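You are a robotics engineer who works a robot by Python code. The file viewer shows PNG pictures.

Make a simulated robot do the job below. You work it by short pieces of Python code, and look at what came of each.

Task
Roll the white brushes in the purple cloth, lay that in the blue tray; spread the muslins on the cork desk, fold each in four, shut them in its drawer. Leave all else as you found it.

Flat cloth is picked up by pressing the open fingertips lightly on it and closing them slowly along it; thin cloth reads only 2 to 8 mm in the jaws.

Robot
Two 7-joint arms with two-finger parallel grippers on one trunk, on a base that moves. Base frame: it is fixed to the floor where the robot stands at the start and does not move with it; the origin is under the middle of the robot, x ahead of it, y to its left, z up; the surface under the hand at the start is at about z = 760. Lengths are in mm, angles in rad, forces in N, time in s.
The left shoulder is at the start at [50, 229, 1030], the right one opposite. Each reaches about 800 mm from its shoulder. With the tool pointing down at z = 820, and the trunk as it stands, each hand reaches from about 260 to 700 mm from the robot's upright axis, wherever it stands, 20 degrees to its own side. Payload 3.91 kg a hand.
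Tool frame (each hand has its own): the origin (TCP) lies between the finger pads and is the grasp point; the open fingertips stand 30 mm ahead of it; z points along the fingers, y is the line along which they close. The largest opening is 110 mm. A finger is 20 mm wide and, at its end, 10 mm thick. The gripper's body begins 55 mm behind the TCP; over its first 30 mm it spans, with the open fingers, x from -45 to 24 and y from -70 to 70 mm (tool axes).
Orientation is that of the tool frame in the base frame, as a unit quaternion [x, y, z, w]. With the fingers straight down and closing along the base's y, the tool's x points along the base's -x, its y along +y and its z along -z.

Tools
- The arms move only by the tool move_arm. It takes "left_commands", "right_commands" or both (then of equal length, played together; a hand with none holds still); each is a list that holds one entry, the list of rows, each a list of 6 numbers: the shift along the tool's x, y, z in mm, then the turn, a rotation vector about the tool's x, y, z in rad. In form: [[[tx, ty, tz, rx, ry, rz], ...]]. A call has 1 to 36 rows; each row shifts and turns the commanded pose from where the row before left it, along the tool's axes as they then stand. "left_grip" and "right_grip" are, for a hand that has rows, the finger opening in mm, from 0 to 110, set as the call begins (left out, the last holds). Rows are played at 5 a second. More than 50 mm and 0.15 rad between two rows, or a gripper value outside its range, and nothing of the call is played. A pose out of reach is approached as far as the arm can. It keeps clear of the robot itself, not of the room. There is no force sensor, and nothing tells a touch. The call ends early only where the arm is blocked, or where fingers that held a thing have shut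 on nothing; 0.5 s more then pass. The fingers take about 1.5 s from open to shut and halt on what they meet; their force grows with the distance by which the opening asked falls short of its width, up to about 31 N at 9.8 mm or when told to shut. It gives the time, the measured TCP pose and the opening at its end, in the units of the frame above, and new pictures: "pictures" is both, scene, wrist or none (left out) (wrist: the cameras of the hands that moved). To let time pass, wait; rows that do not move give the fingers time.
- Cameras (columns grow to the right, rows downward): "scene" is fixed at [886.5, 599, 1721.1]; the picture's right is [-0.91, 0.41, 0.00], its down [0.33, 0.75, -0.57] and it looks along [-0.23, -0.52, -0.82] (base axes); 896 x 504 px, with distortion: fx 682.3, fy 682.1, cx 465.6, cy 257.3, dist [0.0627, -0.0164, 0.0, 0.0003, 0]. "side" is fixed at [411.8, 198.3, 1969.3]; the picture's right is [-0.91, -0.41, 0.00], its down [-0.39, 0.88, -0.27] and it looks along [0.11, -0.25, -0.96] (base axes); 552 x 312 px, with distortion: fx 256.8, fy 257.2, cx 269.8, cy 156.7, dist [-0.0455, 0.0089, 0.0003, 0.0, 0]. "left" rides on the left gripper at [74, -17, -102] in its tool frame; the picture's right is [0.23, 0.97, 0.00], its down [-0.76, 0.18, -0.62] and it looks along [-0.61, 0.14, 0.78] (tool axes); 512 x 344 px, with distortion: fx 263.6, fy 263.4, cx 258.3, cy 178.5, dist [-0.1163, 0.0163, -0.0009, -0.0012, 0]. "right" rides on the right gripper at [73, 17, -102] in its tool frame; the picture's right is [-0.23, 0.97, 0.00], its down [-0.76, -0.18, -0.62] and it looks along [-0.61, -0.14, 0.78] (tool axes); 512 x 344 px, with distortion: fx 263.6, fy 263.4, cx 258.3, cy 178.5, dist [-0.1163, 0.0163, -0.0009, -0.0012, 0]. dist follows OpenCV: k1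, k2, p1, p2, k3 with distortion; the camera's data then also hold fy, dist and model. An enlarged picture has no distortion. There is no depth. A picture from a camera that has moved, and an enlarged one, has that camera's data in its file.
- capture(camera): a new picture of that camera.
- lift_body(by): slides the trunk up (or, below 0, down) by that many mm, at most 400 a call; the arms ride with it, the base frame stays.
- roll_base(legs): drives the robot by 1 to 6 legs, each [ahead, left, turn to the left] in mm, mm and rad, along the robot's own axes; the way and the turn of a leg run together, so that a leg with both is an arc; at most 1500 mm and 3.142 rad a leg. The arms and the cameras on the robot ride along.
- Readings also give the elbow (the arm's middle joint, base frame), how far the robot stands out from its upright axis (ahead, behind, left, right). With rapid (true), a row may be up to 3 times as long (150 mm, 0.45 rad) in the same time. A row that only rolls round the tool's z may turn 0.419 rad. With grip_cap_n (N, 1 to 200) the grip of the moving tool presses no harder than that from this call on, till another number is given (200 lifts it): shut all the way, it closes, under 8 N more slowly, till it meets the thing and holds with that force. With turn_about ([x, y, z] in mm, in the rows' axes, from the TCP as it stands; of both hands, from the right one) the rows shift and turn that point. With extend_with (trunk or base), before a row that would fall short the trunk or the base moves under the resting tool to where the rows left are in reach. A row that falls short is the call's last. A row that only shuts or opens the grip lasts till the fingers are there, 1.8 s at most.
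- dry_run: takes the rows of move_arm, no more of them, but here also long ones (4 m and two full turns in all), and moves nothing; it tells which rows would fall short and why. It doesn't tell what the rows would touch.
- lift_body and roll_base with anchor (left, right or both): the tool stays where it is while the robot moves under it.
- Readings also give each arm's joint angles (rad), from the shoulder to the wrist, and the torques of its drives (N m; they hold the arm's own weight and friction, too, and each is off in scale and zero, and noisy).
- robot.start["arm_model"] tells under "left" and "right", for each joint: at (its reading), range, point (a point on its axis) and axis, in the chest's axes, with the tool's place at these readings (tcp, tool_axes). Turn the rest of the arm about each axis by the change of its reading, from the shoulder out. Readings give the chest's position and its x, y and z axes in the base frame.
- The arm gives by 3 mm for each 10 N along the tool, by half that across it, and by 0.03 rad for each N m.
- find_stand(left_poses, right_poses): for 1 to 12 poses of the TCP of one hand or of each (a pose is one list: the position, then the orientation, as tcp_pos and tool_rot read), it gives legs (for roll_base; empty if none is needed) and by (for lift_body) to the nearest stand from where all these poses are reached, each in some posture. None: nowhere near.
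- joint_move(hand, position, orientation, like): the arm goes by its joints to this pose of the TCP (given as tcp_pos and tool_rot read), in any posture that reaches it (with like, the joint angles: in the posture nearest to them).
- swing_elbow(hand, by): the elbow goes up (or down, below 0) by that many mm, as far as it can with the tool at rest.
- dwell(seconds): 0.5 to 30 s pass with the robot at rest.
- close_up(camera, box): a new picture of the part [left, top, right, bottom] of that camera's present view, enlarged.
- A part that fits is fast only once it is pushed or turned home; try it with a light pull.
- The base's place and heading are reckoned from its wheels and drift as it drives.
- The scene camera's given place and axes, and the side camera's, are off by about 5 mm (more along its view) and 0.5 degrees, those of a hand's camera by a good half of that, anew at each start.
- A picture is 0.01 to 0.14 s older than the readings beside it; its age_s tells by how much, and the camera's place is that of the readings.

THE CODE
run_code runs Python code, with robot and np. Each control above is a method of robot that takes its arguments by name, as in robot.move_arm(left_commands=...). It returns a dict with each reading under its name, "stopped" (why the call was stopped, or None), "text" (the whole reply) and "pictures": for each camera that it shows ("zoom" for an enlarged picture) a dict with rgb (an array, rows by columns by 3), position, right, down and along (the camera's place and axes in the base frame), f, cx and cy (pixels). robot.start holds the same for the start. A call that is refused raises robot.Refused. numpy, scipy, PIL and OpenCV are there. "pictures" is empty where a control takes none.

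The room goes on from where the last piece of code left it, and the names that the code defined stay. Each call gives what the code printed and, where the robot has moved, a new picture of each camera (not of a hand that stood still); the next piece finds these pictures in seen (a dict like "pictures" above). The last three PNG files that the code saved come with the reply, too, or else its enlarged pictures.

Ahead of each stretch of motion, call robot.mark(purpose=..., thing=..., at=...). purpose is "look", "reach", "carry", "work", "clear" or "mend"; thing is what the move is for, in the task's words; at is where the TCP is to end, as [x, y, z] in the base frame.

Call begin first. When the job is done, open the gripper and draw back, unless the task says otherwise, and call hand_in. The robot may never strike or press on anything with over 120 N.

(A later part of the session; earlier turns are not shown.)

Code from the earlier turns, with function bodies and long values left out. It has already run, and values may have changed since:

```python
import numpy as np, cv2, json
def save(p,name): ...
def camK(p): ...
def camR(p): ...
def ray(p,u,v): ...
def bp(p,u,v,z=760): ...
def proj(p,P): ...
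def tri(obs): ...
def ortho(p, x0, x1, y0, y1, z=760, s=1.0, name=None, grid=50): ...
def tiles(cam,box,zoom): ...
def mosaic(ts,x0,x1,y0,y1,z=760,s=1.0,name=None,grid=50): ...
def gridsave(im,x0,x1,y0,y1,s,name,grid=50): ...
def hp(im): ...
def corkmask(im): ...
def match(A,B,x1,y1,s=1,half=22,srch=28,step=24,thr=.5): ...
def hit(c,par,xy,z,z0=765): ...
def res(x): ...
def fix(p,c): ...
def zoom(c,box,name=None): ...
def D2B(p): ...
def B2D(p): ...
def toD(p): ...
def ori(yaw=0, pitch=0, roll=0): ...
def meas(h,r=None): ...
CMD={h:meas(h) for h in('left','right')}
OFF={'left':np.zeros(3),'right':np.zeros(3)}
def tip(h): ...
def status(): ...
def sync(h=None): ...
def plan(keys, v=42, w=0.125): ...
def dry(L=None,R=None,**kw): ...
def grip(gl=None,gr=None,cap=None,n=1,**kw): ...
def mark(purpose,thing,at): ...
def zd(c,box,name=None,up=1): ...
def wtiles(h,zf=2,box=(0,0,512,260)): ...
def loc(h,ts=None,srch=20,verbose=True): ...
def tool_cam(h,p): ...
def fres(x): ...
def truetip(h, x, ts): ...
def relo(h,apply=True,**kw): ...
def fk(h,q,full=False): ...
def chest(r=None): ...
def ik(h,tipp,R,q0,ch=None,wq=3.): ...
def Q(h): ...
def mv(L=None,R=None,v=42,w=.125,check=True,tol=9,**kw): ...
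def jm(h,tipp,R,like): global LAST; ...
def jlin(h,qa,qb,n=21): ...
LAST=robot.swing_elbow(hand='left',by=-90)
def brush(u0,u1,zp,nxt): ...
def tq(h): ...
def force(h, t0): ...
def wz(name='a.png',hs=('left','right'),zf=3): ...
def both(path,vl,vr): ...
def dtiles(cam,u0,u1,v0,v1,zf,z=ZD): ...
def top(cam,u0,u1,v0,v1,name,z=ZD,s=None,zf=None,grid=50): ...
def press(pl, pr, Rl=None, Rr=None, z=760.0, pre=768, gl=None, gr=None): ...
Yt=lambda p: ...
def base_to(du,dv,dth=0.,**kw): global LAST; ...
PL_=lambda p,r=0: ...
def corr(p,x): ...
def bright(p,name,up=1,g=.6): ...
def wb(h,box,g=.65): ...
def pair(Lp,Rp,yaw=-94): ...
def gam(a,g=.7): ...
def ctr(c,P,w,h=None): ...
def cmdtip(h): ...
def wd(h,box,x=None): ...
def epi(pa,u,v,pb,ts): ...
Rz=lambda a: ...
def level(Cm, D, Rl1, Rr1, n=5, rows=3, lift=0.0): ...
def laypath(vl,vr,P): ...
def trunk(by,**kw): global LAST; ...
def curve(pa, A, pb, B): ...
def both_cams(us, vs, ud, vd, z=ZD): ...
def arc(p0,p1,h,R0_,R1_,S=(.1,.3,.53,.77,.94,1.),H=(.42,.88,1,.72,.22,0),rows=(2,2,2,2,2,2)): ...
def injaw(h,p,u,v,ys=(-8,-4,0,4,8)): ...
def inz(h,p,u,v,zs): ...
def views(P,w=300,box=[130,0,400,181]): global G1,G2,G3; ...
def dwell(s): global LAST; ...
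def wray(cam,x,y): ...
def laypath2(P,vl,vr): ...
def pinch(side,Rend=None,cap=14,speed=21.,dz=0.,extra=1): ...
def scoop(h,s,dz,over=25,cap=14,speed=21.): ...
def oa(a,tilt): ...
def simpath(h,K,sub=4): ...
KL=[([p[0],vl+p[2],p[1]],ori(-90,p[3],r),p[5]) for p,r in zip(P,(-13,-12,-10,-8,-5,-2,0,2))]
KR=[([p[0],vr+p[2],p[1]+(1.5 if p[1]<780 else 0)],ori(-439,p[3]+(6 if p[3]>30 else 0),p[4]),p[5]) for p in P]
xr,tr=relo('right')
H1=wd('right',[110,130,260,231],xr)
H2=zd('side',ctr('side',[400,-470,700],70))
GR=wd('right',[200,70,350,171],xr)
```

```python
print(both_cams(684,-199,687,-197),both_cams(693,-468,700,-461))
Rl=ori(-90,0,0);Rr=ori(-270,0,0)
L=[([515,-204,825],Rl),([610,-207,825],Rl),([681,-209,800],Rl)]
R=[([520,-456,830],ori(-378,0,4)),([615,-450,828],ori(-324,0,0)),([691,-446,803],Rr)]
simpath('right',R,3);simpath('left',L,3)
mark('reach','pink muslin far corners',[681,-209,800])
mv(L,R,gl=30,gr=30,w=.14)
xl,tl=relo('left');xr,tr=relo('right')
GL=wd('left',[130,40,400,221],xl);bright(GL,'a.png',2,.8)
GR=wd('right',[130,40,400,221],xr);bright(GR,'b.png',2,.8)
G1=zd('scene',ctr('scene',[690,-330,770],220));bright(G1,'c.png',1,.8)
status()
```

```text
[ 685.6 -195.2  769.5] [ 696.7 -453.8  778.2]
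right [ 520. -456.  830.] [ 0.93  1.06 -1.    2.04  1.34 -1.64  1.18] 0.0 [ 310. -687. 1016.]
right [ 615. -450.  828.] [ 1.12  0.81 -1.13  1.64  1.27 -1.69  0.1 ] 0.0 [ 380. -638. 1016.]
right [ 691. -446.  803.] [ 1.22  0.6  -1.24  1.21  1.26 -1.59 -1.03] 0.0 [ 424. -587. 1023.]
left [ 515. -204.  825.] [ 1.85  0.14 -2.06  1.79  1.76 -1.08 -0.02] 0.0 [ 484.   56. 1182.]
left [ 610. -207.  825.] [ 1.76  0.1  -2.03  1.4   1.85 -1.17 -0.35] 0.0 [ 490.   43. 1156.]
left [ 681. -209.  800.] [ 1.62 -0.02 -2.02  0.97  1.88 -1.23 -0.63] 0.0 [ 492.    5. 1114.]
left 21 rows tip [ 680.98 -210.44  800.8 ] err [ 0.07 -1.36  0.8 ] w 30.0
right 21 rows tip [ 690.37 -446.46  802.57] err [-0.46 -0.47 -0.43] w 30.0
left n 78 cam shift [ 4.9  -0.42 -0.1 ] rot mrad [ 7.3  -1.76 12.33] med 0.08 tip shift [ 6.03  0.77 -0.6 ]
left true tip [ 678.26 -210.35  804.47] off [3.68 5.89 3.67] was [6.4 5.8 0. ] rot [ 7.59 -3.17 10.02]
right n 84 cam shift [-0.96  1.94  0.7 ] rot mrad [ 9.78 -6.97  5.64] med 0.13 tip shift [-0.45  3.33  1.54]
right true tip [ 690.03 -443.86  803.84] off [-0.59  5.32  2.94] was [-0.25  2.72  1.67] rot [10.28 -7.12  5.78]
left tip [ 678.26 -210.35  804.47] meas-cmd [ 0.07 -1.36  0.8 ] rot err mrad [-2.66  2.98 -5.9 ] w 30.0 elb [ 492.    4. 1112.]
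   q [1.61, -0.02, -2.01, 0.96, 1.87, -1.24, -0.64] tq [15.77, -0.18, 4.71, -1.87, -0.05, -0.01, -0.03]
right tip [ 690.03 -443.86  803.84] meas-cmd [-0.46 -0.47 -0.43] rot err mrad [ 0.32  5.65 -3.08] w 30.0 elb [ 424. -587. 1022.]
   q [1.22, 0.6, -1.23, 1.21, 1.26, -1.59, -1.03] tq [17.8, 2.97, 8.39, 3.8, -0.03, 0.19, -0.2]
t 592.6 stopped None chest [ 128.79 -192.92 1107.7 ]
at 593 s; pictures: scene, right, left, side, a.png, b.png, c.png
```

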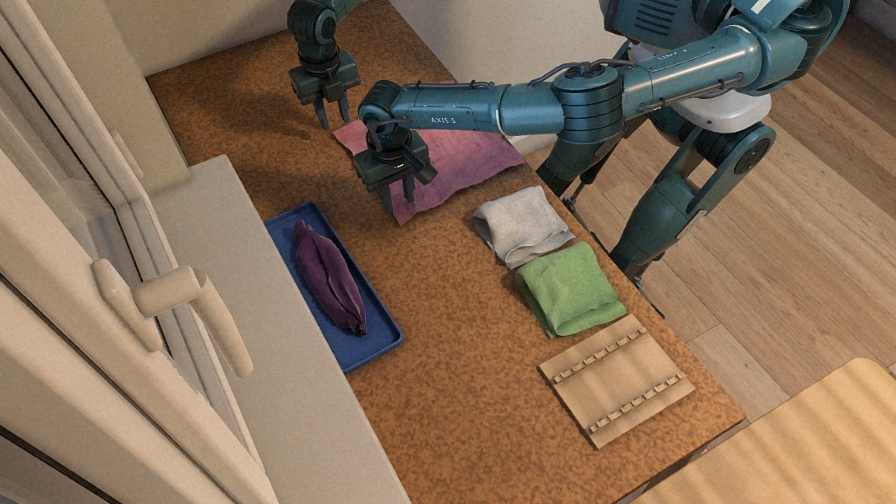

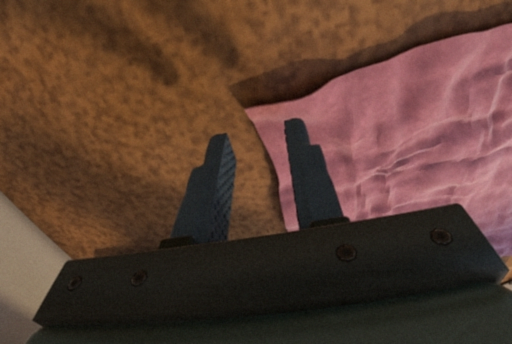

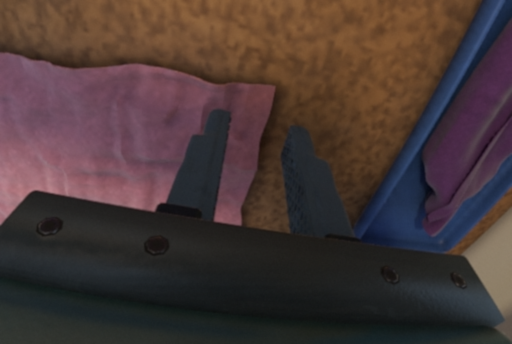

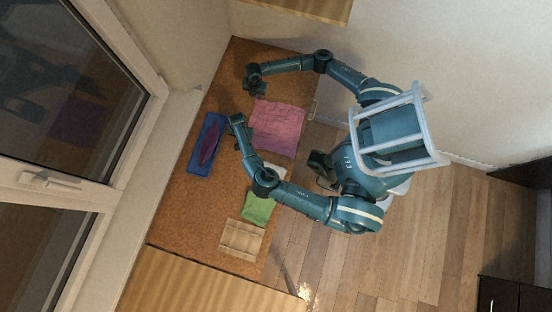

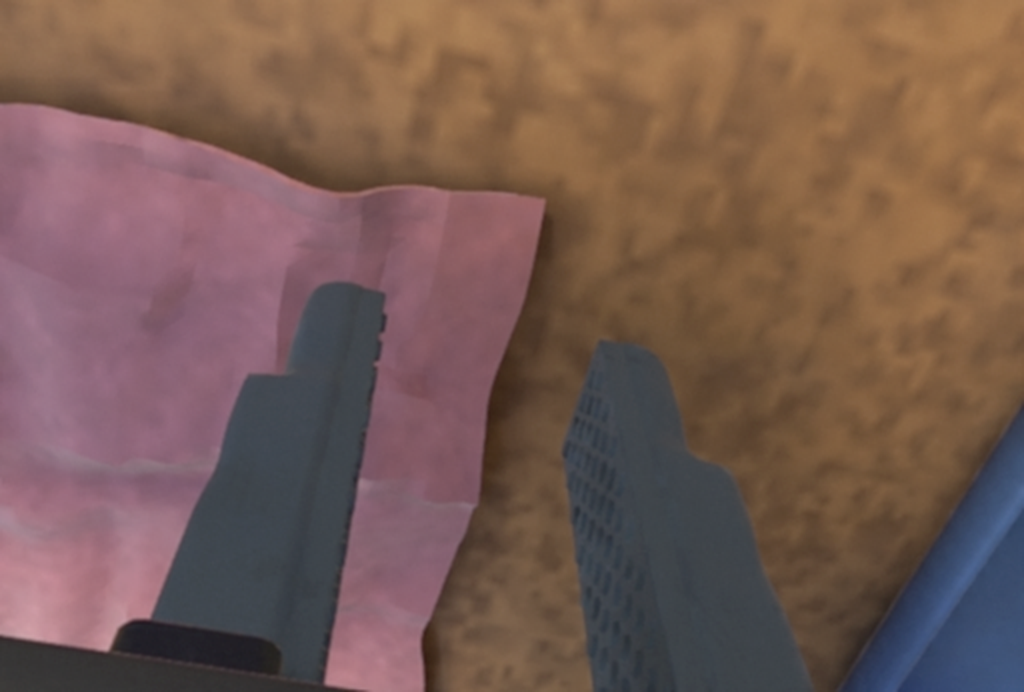

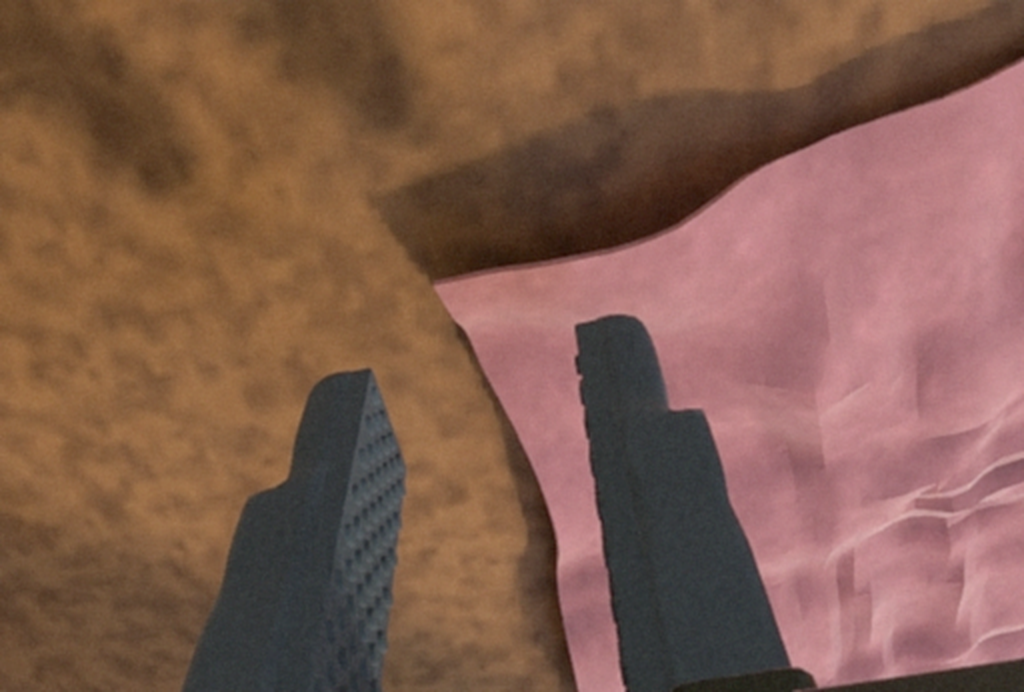

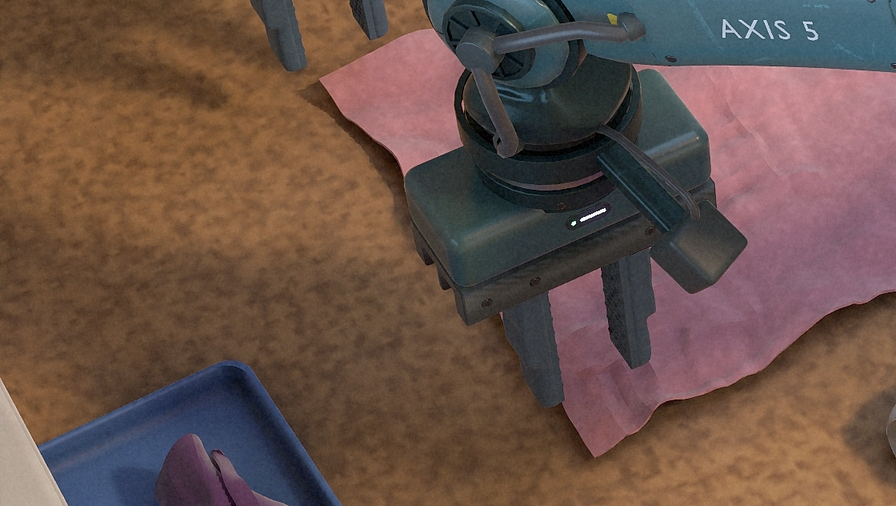

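```python
FL,e=tri([(GL,545/2,199/2),(G1,596,457)]);print('FL',FL,e)
FR,e=tri([(GR,432/2,282/2),(G1,319,80)]);print('FR',FR,e)
for px in[(528,285),(495,385),(400,185)]:print(px,bp(GL,px[0]/2,px[1]/2,769).round(1))
for px in[(470,345),(520,440),(560,258)]:print(px,bp(GR,px[0]/2,px[1]/2,772).round(1))
sync()
mark('reach','pink muslin far corners',[680,-209,761])
press([FL[0]-4.5,FL[1]-13.5],[FR[0]-6,FR[1]+11],Rl,Rr,z=760.5,pre=772)
GL=wd('left',[130,40,400,221],xl);bright(GL,'a.png',2,.8)
GR=wd('right',[130,40,400,221],xr);bright(GR,'b.png',2,.8)
```

```text
FL [ 684.94 -193.97  770.58] [array([-0.7, -1.5]), array([-1.1, -0.6])]
FR [ 696.95 -453.43  777.43] [array([1., 0.]), array([-0.6, -0. ])]
(528, 285) [ 686.8 -210.9  769. ]
(495, 385) [ 686.  -232.6  769. ]
(400, 185) [ 660.5 -198.5  769. ]
(470, 345) [ 694.3 -437.1  772. ]
(520, 440) [ 689.3 -413.4  772. ]
(560, 258) [ 674.3 -450.5  772. ]
{'left': (760.5, np.float64(2.3)), 'right': (760.5, np.float64(2.2))}
at 594 s; pictures: scene, right, left, side, a.png, b.png
```

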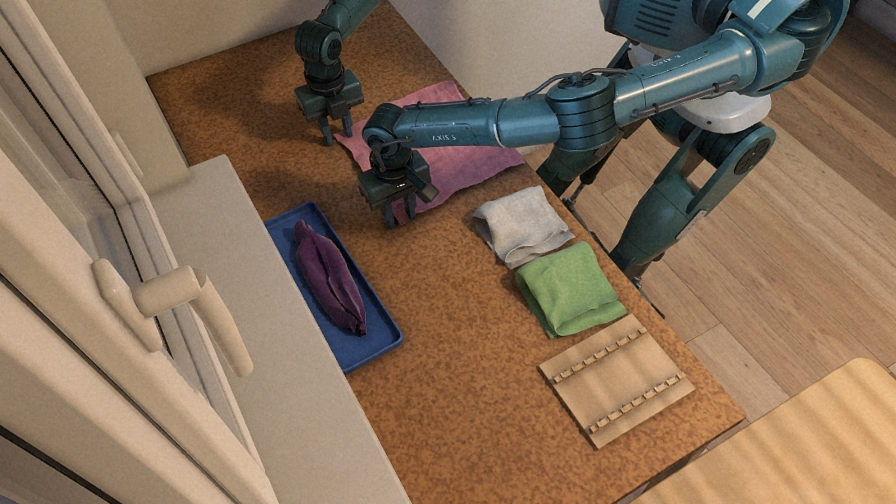

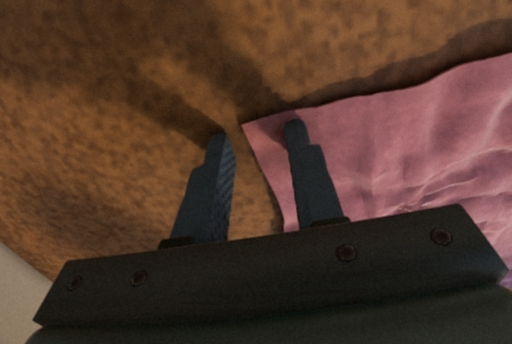

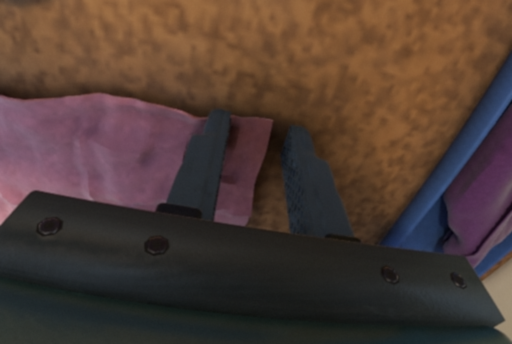

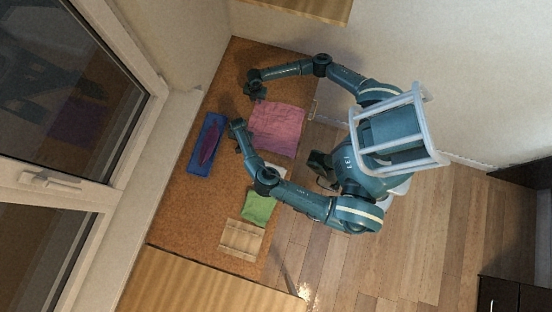

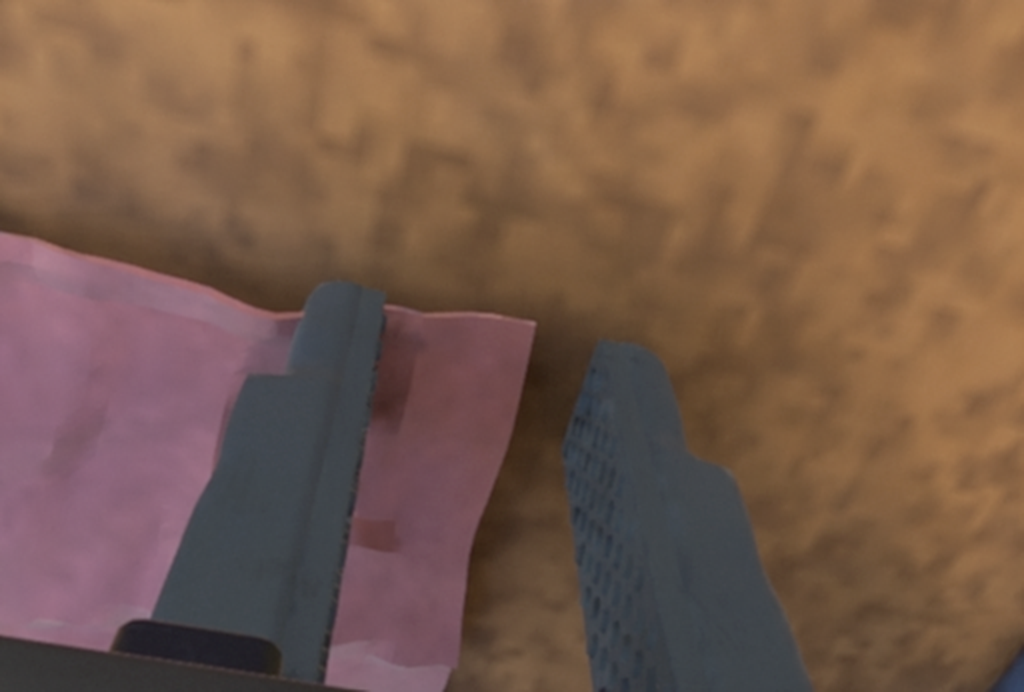

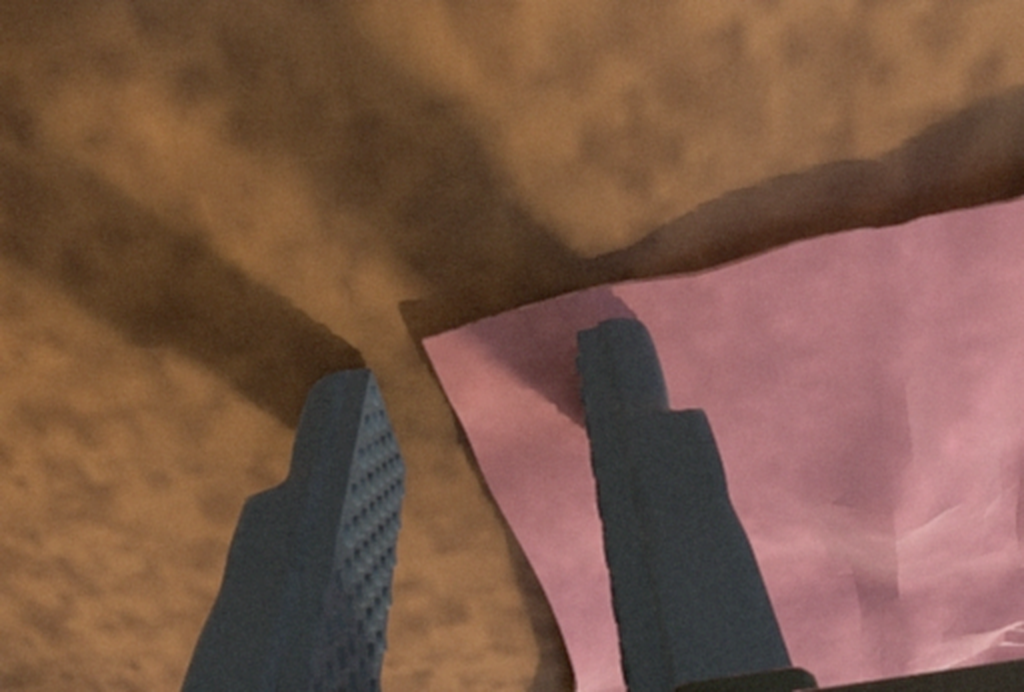

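```python
mark('work','pink muslin first fold',[667,-208,761])
pinch({'left':-1,'right':1})
pl,pr=cmdtip('left'),cmdtip('right');print(pl,pr)
mv(L=[([pl[0]-3,-206,779],Rl,2)],R=[([pr[0]-4,-446,779],Rr,2)])
GL=wd('left',[130,40,400,221],xl);bright(GL,'a.png',2,.8)
GR=wd('right',[130,40,400,221],xr);bright(GR,'b.png',2,.8)
```

```text
left 9 rows tip [ 666.56 -206.99  762.87] err [-0.01  0.36  2.37] w 1.7
right 9 rows tip [ 678.4  -441.8   762.84] err [1.11 0.65 2.34] w 0.0
[ 666.44 -207.47  760.5 ] [ 676.95 -442.43  760.5 ]
left 2 rows tip [ 663.36 -205.92  778.97] err [-0.21 -0.04 -0.03] w 2.0
right 2 rows tip [ 673.51 -445.74  778.74] err [ 0.43  0.23 -0.26] w 0.0
at 597 s; pictures: scene, right, left, side, a.png, b.png
```

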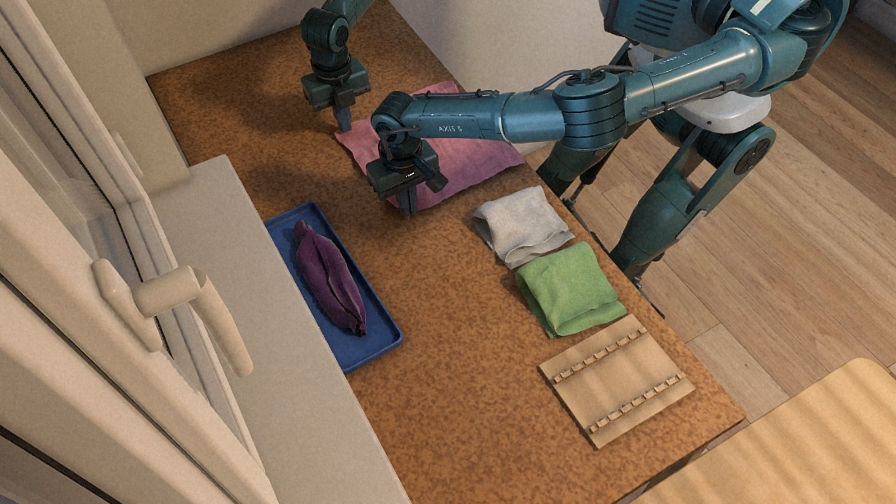

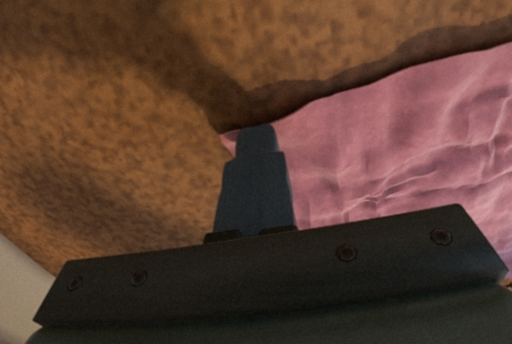

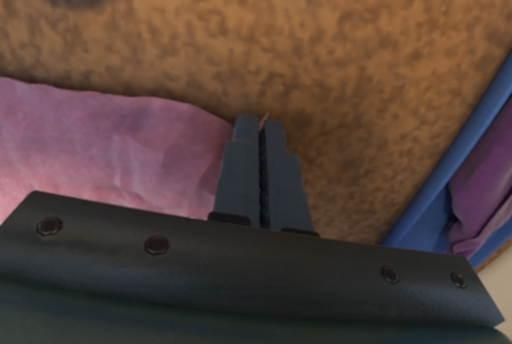

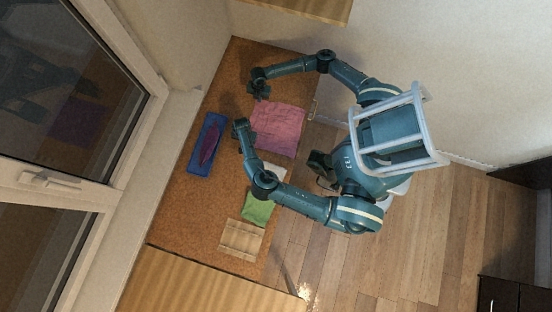

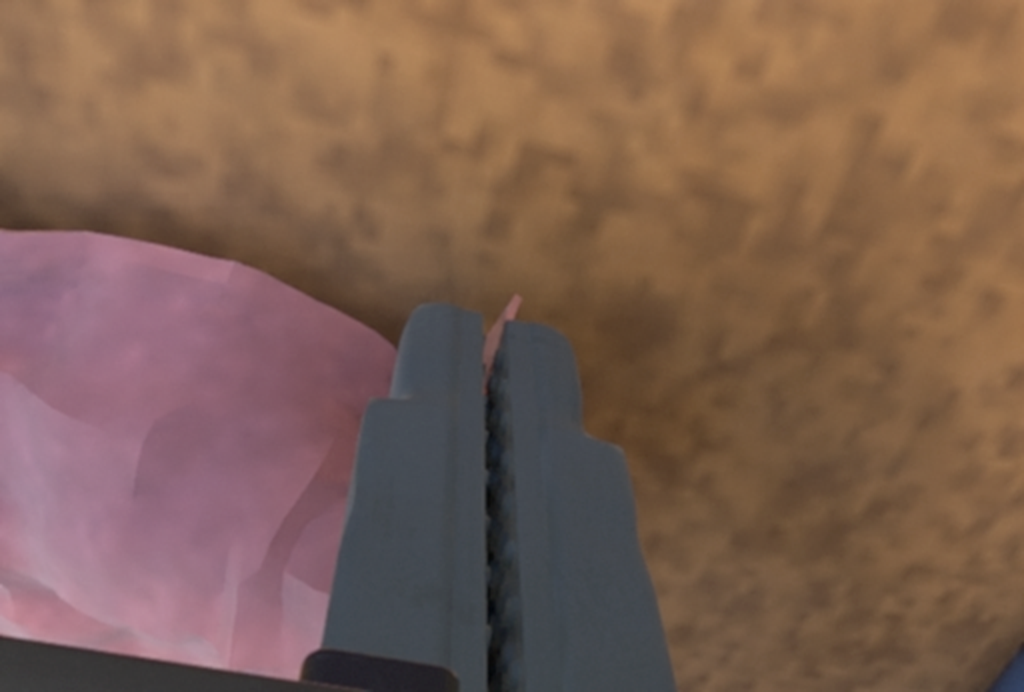

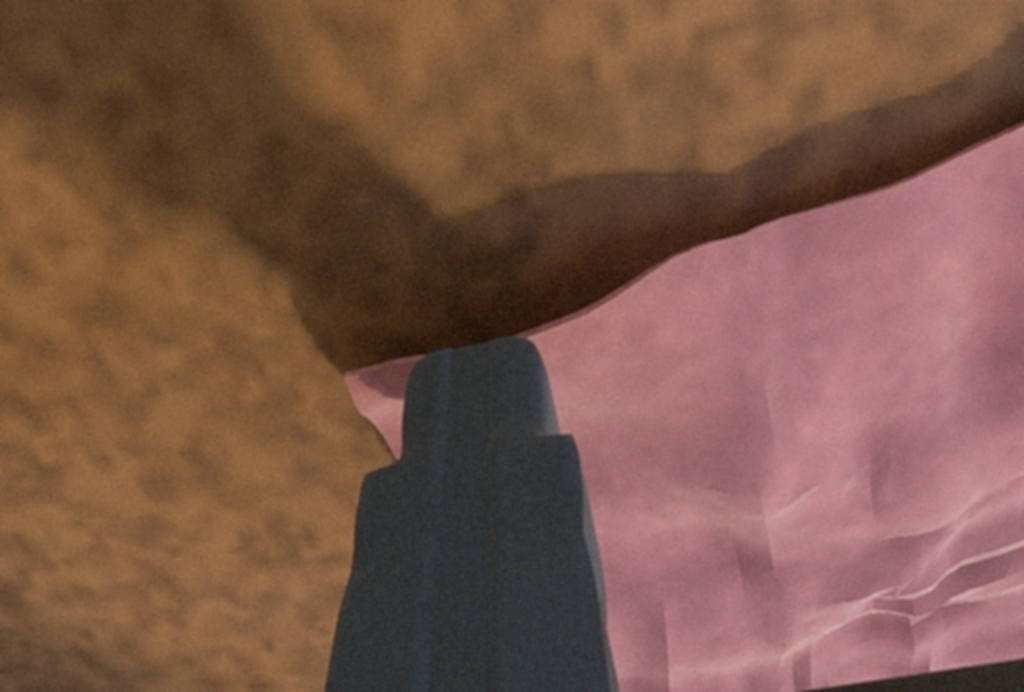

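```python
mark('mend','pink muslin far right corner',[690,-442,761])
Rr=ori(-270,-3.6,0)
mv(R=[([690,-442,783],Rr,4)],gr=34)
G1=zd('scene',ctr('scene',[690,-430,770],120));GR=wd('right',[130,40,400,221],xr);bright(GR,'a.png',2,.8)
mv(R=[([689.5,-442,770],Rr,1),([689.5,-442,760.8],Rr,2)])
GR=wd('right',[130,40,400,221],xr);bright(GR,'b.png',2,.8)
```

```text
right 4 rows tip [ 690.02 -441.23  782.29] err [-0.08  0.67 -0.71] w 34.0
right 3 rows tip [ 690.1  -441.67  762.58] err [0.37 0.27 1.79] w 33.7
at 599 s; pictures: scene, right, side, a.png, b.png
```

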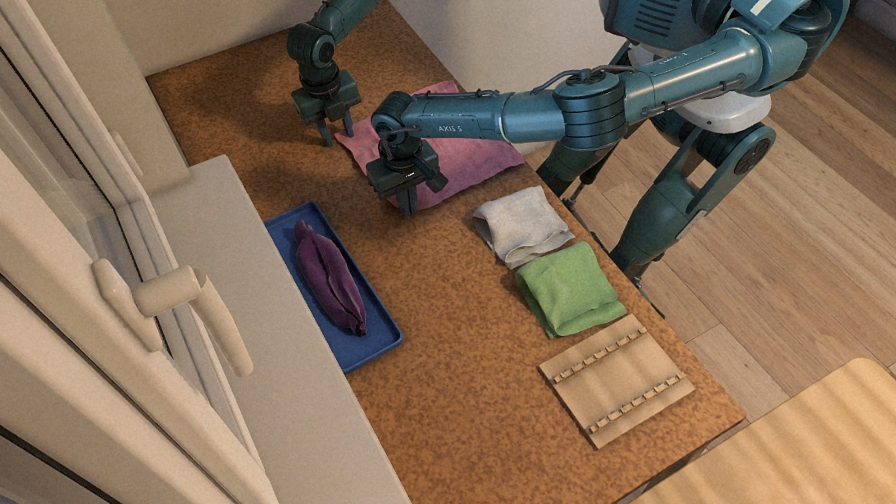

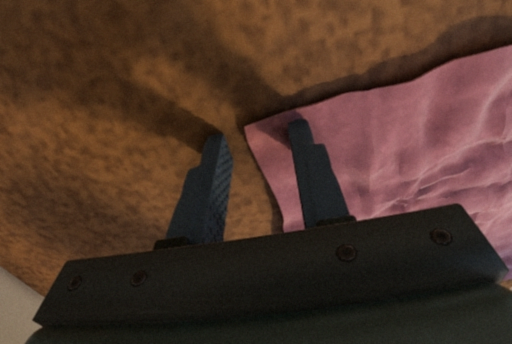

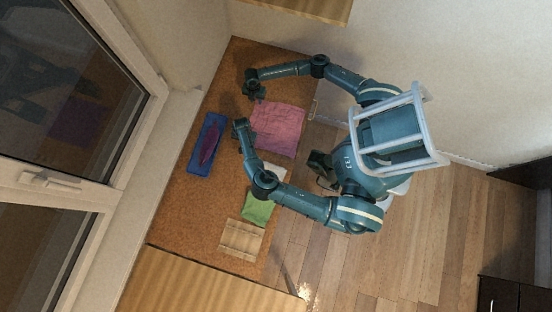

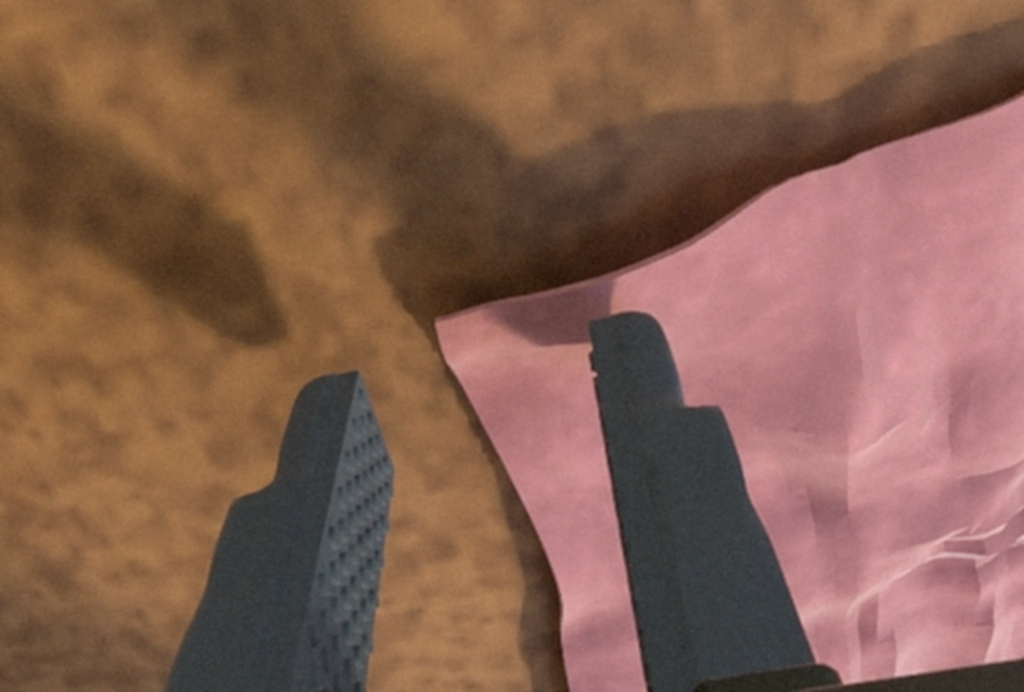

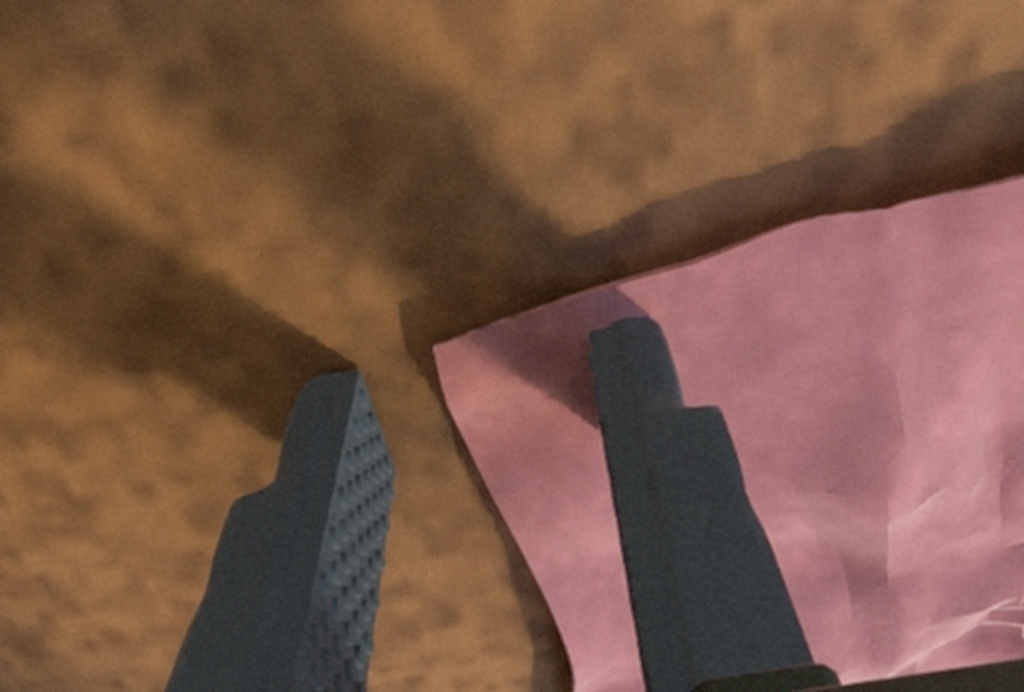

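```python
scoop('right',1,-2.0,over=14)
pr=cmdtip('right')
if LAST['right_gripper_width']>1: mv(R=[([pr[0]-4,-446,779],Rr,2)])
GR=wd('right',[130,40,400,221],xr);bright(GR,'b.png',2,.8)
```

```text
right 10 rows tip [ 675.34 -441.21  762.58] err [1.34 0.66 2.8 ] w 2.3
right 2 rows tip [ 669.99 -446.12  778.69] err [ 0.17 -0.09 -0.31] w 2.3
at 602 s; pictures: scene, right, side, b.png
```

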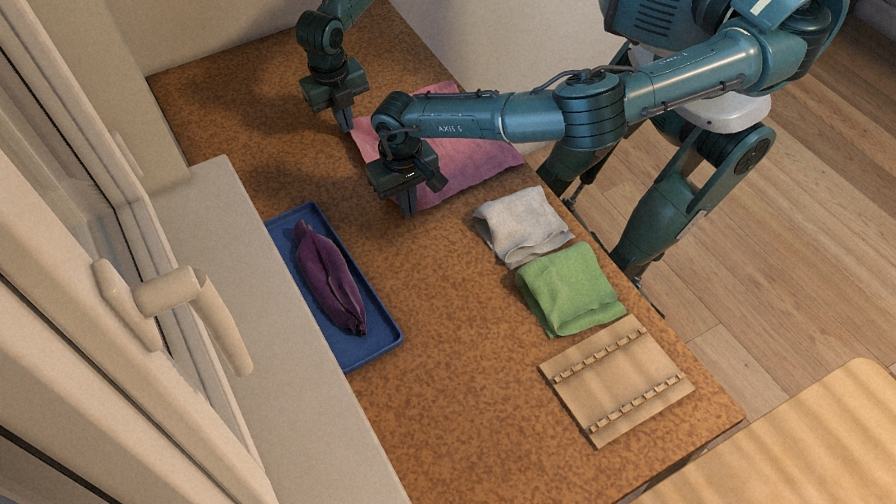

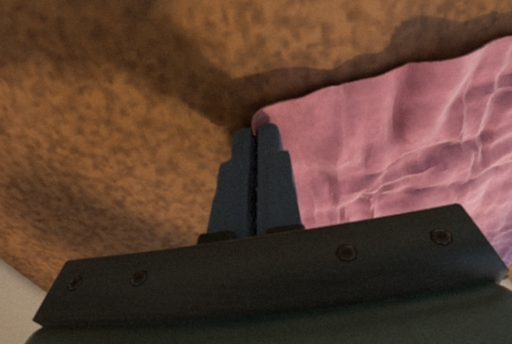

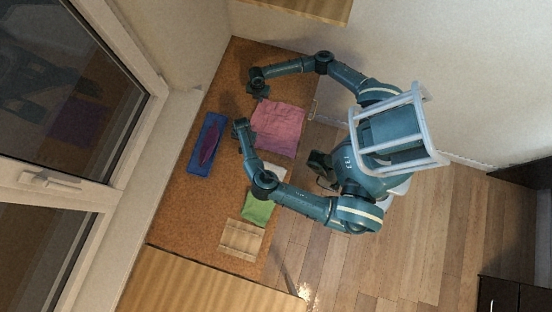

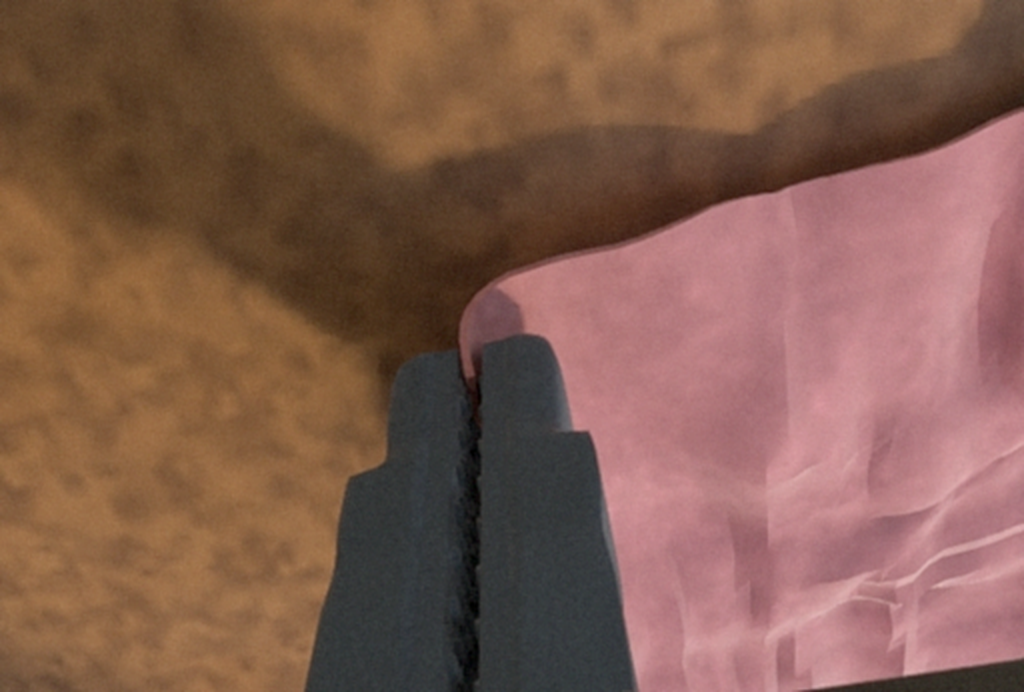

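```python
status()
print(cmdtip('left'),cmdtip('right'),OFF)
KL=arc(cmdtip('left'),[439,-217,774],72,CMD['left'][1],ori(-90,10,0));KR=arc(cmdtip('right'),[447,-459,773],72,CMD['right'][1],ori(-270,10,0))
simpath('right',KR,2);simpath('left',KL,2);dry(KL,KR)
```

```text
left tip [ 663.35 -206.02  778.77] meas-cmd [-0.22 -0.14 -0.23] rot err mrad [ 3.99 -4.48  2.57] w 2.0 elb [ 493.   12. 1107.]
   q [1.6, -0.0, -2.06, 1.05, 1.85, -1.17, -0.56] tq [15.9, 0.15, 4.83, -1.63, 0.0, -0.07, 0.02]
right tip [ 669.99 -446.12  778.69] meas-cmd [ 0.17 -0.09 -0.31] rot err mrad [-0.96 -4.72 -0.22] w 2.3 elb [ 418. -592. 1011.]
   q [1.18, 0.62, -1.25, 1.23, 1.27, -1.59, -1.02] tq [18.15, 2.59, 8.6, 2.85, 0.04, -0.07, -0.28]
t 601.6 stopped None chest [ 129.11 -192.75 1105.9 ]
[ 663.44 -206.    779.  ] [ 669.68 -446.    779.  ] {'left': array([3.68, 5.89, 3.67]), 'right': array([-0.59,  5.32,  2.94])}
right [ 647. -447.  809.] [ 1.19  0.71 -1.23  1.42  1.3  -1.64 -0.94] 0.0 [ 404. -615. 1020.]
right [ 603. -450.  841.] [ 1.18  0.86 -1.19  1.71  1.32 -1.67 -0.8 ] 0.0 [ 374. -649. 1030.]
right [ 552. -453.  848.] [ 1.13  1.01 -1.17  1.98  1.32 -1.64 -0.68] 0.0 [ 336. -679. 1036.]
right [ 498. -456.  826.] [ 1.03  1.17 -1.2   2.22  1.23 -1.53 -0.57] 0.0 [ 293. -702. 1041.]
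right [ 460. -458.  789.] [ 0.91  1.26 -1.27  2.34  1.06 -1.39 -0.5 ] 0.0 [ 263. -713. 1041.]
right [ 447. -459.  773.] [ 0.85  1.28 -1.3   2.37  0.97 -1.34 -0.46] 0.0 [ 254. -716. 1040.]
left [ 641. -207.  809.] [ 1.7   0.05 -2.05  1.23  1.85 -1.17 -0.45] 0.0 [ 492.   28. 1135.]
left [ 596. -209.  841.] [ 1.82  0.11 -2.04  1.5   1.81 -1.14 -0.26] 0.0 [ 486.   46. 1172.]
left [ 544. -212.  848.] [ 1.89  0.12 -2.05  1.74  1.74 -1.1  -0.03] 0.0 [ 480.   50. 1195.]
left [ 491. -214.  827.] [ 1.91  0.07 -2.09  1.93  1.59 -1.04  0.24] 0.0 [ 480.   35. 1198.]
left [ 452. -216.  790.] [ 1.85 -0.01 -2.15  2.01  1.42 -1.01  0.48] 0.0 [ 483.   10. 1181.]
left [ 439. -217.  774.] [ 1.82 -0.05 -2.17  2.03  1.35 -1.    0.57] 0.0 [ 485.   -1. 1170.]
12 rows: every row is in reach
at 602 s; pictures: scene, side
```

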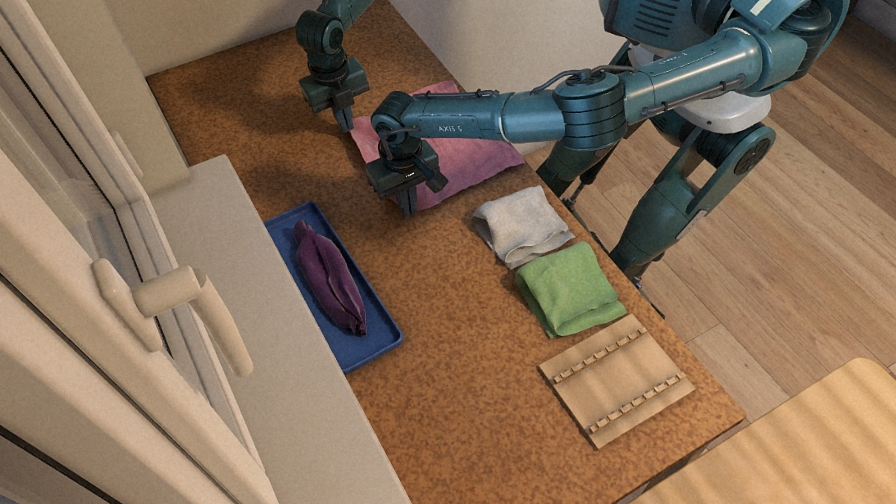

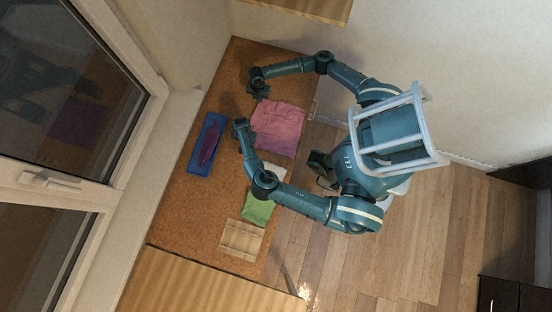

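```python
KL=arc(cmdtip('left'),[437,-217,777],71,CMD['left'][1],ori(-90,10,0));KR=arc(cmdtip('right'),[447,-458,774],72,CMD['right'][1],ori(-270,10,0))
mark('work','pink muslin first fold',[437,-217,775])
mv(L=KL,R=KR)
GL=wd('left',[130,40,400,221],xl);bright(GL,'a.png',2,.8)
GR=wd('right',[130,40,400,221],xr);bright(GR,'b.png',2,.8)
top('scene',390,640,-520,-150,'c.png')
```

```text
left 12 rows tip [ 436.93 -217.33  776.82] err [-0.02 -0.31 -0.18] w 1.7
right 12 rows tip [ 446.87 -457.34  772.31] err [-0.22  0.59 -1.71] w 2.3
at 605 s; pictures: scene, right, left, side, a.png, b.png, c.png
```

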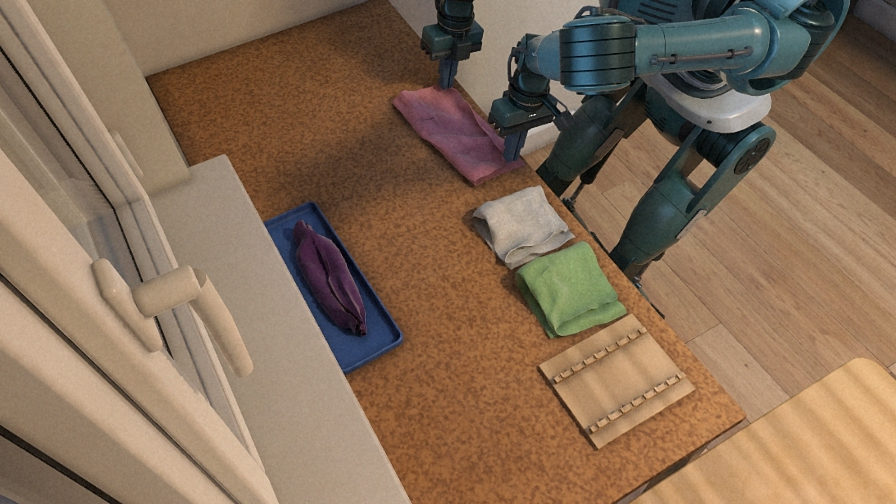

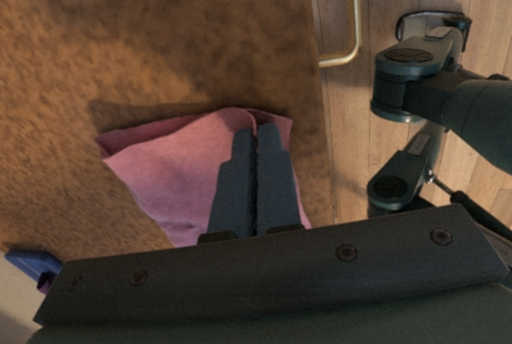

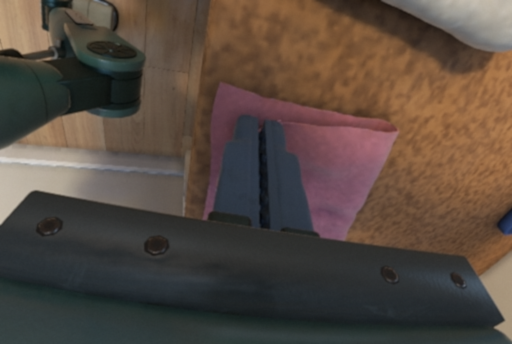

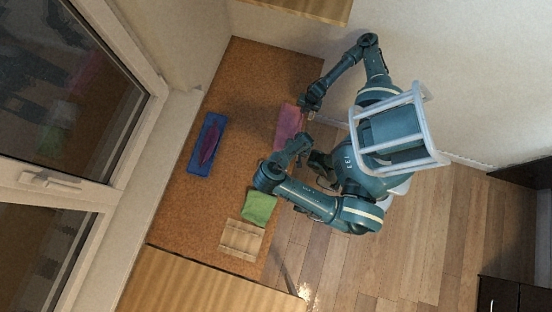

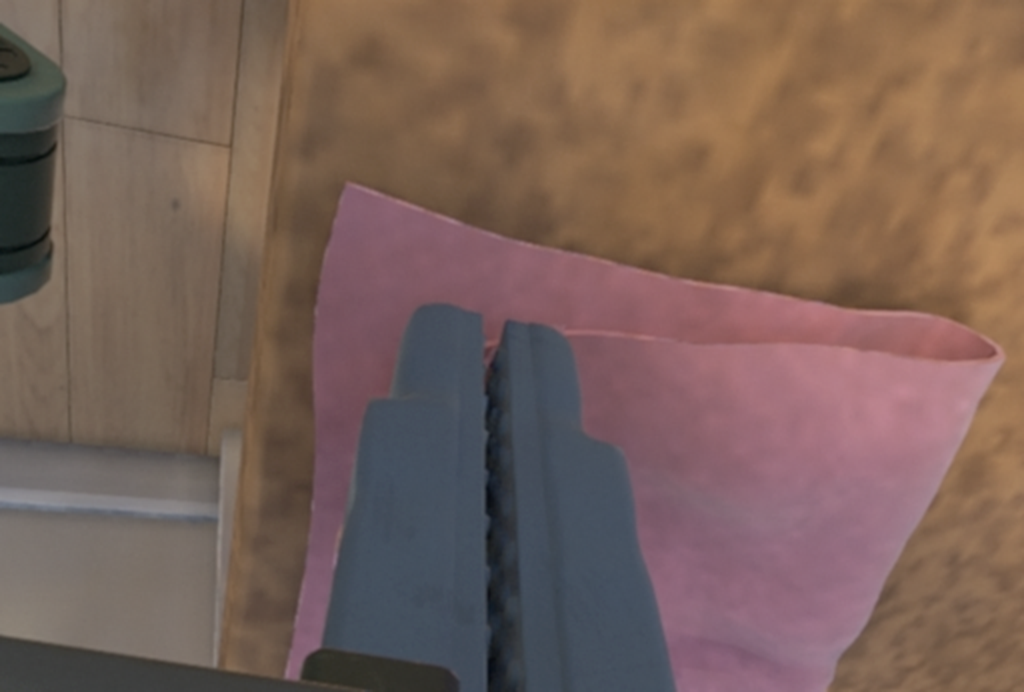

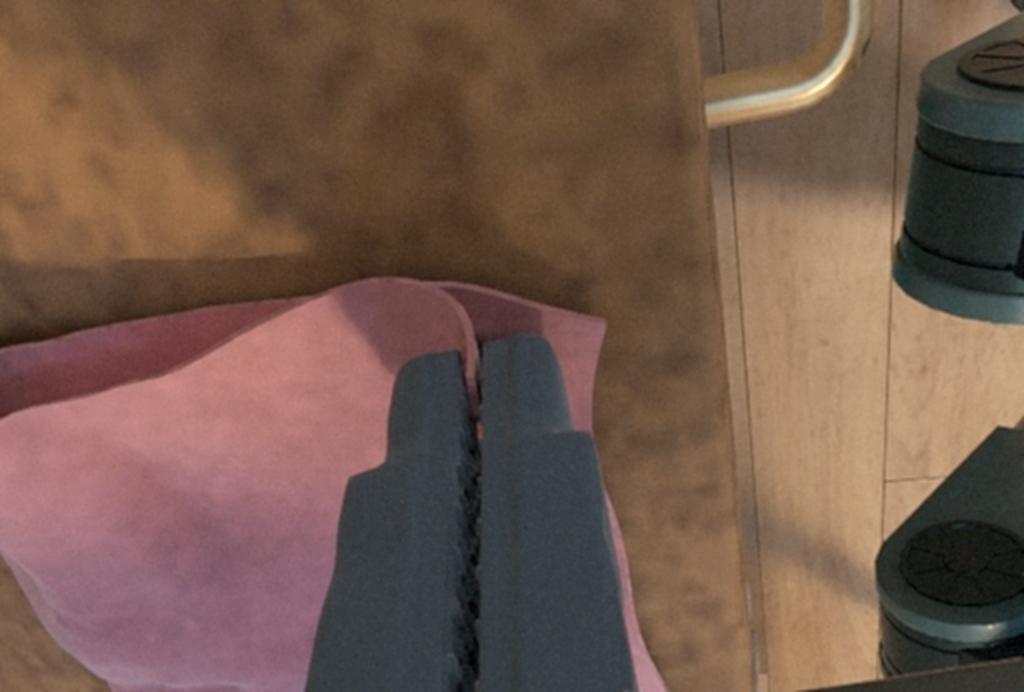

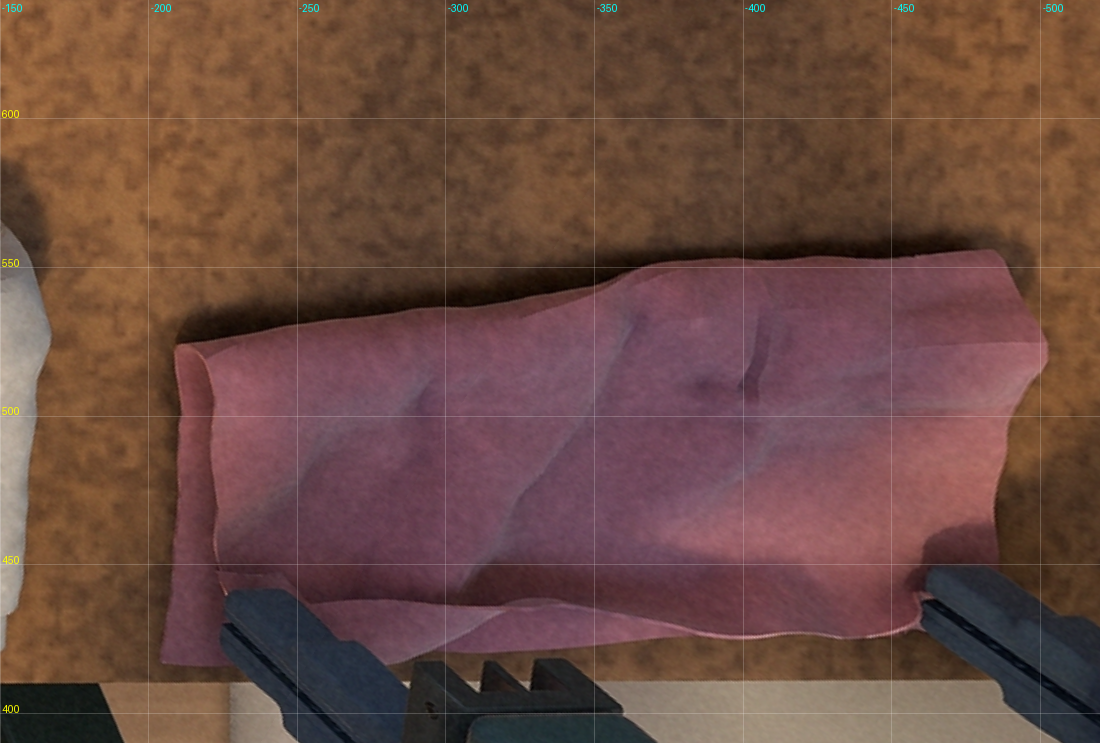

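```python
mark('clear','pink muslin',[425,-215,808])
mv(L=[([430,-213,776],ori(-90,3,0),3),([413,-212,775],ori(-90,0,0),2),([424,-216,812],ori(-90,0,0),2)],
   R=[([437,-459,773],ori(-270,3,0),3),([419,-460,772.5],ori(-270,0,0),2),([432,-460,810],ori(-270,0,0),2)],gl=26,gr=26)
top('scene',390,640,-520,-150,'a.png')
top('side',390,640,-520,-150,'b.png')
xr,tr=relo('right')
GR=wd('right',[60,0,420,242],xr);bright(GR,'c.png',2,.8)
status()
```

```text
left 7 rows tip [ 423.67 -216.8   812.27] err [-0.34 -0.89  0.27] w 25.7
right 7 rows tip [ 431.96 -459.79  808.54] err [-0.16  0.18 -1.46] w 26.1
right n 157 cam shift [-1.87  1.88 -0.33] rot mrad [ 7.65 -9.24  1.63] med 0.1 tip shift [-0.77  2.92  0.41]
right true tip [ 431.63 -460.19  807.4 ] off [-0.93  4.91  1.8 ] was [-0.59  5.32  2.94] rot [ 8.16 -9.38  1.78]
left tip [ 423.67 -216.8   812.27] meas-cmd [-0.34 -0.89  0.27] rot err mrad [ 2.83 -0.16  6.89] w 25.7 elb [ 483.   24. 1188.]
   q [1.86, 0.04, -2.08, 2.02, 1.65, -1.01, 0.33] tq [10.77, 1.18, 5.23, -0.94, 0.05, -0.08, -0.02]
right tip [ 431.63 -460.19  807.4 ] meas-cmd [-0.16  0.18 -1.46] rot err mrad [ 1.17 -4.32 -0.25] w 26.1 elb [ 264. -714. 1047.]
   q [0.94, 1.26, -1.22, 2.35, 1.26, -1.51, -0.53] tq [8.06, 4.57, 7.5, 3.06, 0.04, 0.09, -0.33]
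t 606.3 stopped None chest [ 128.91 -192.73 1107.2 ]
at 607 s; pictures: scene, right, left, side, a.png, b.png, c.png
```

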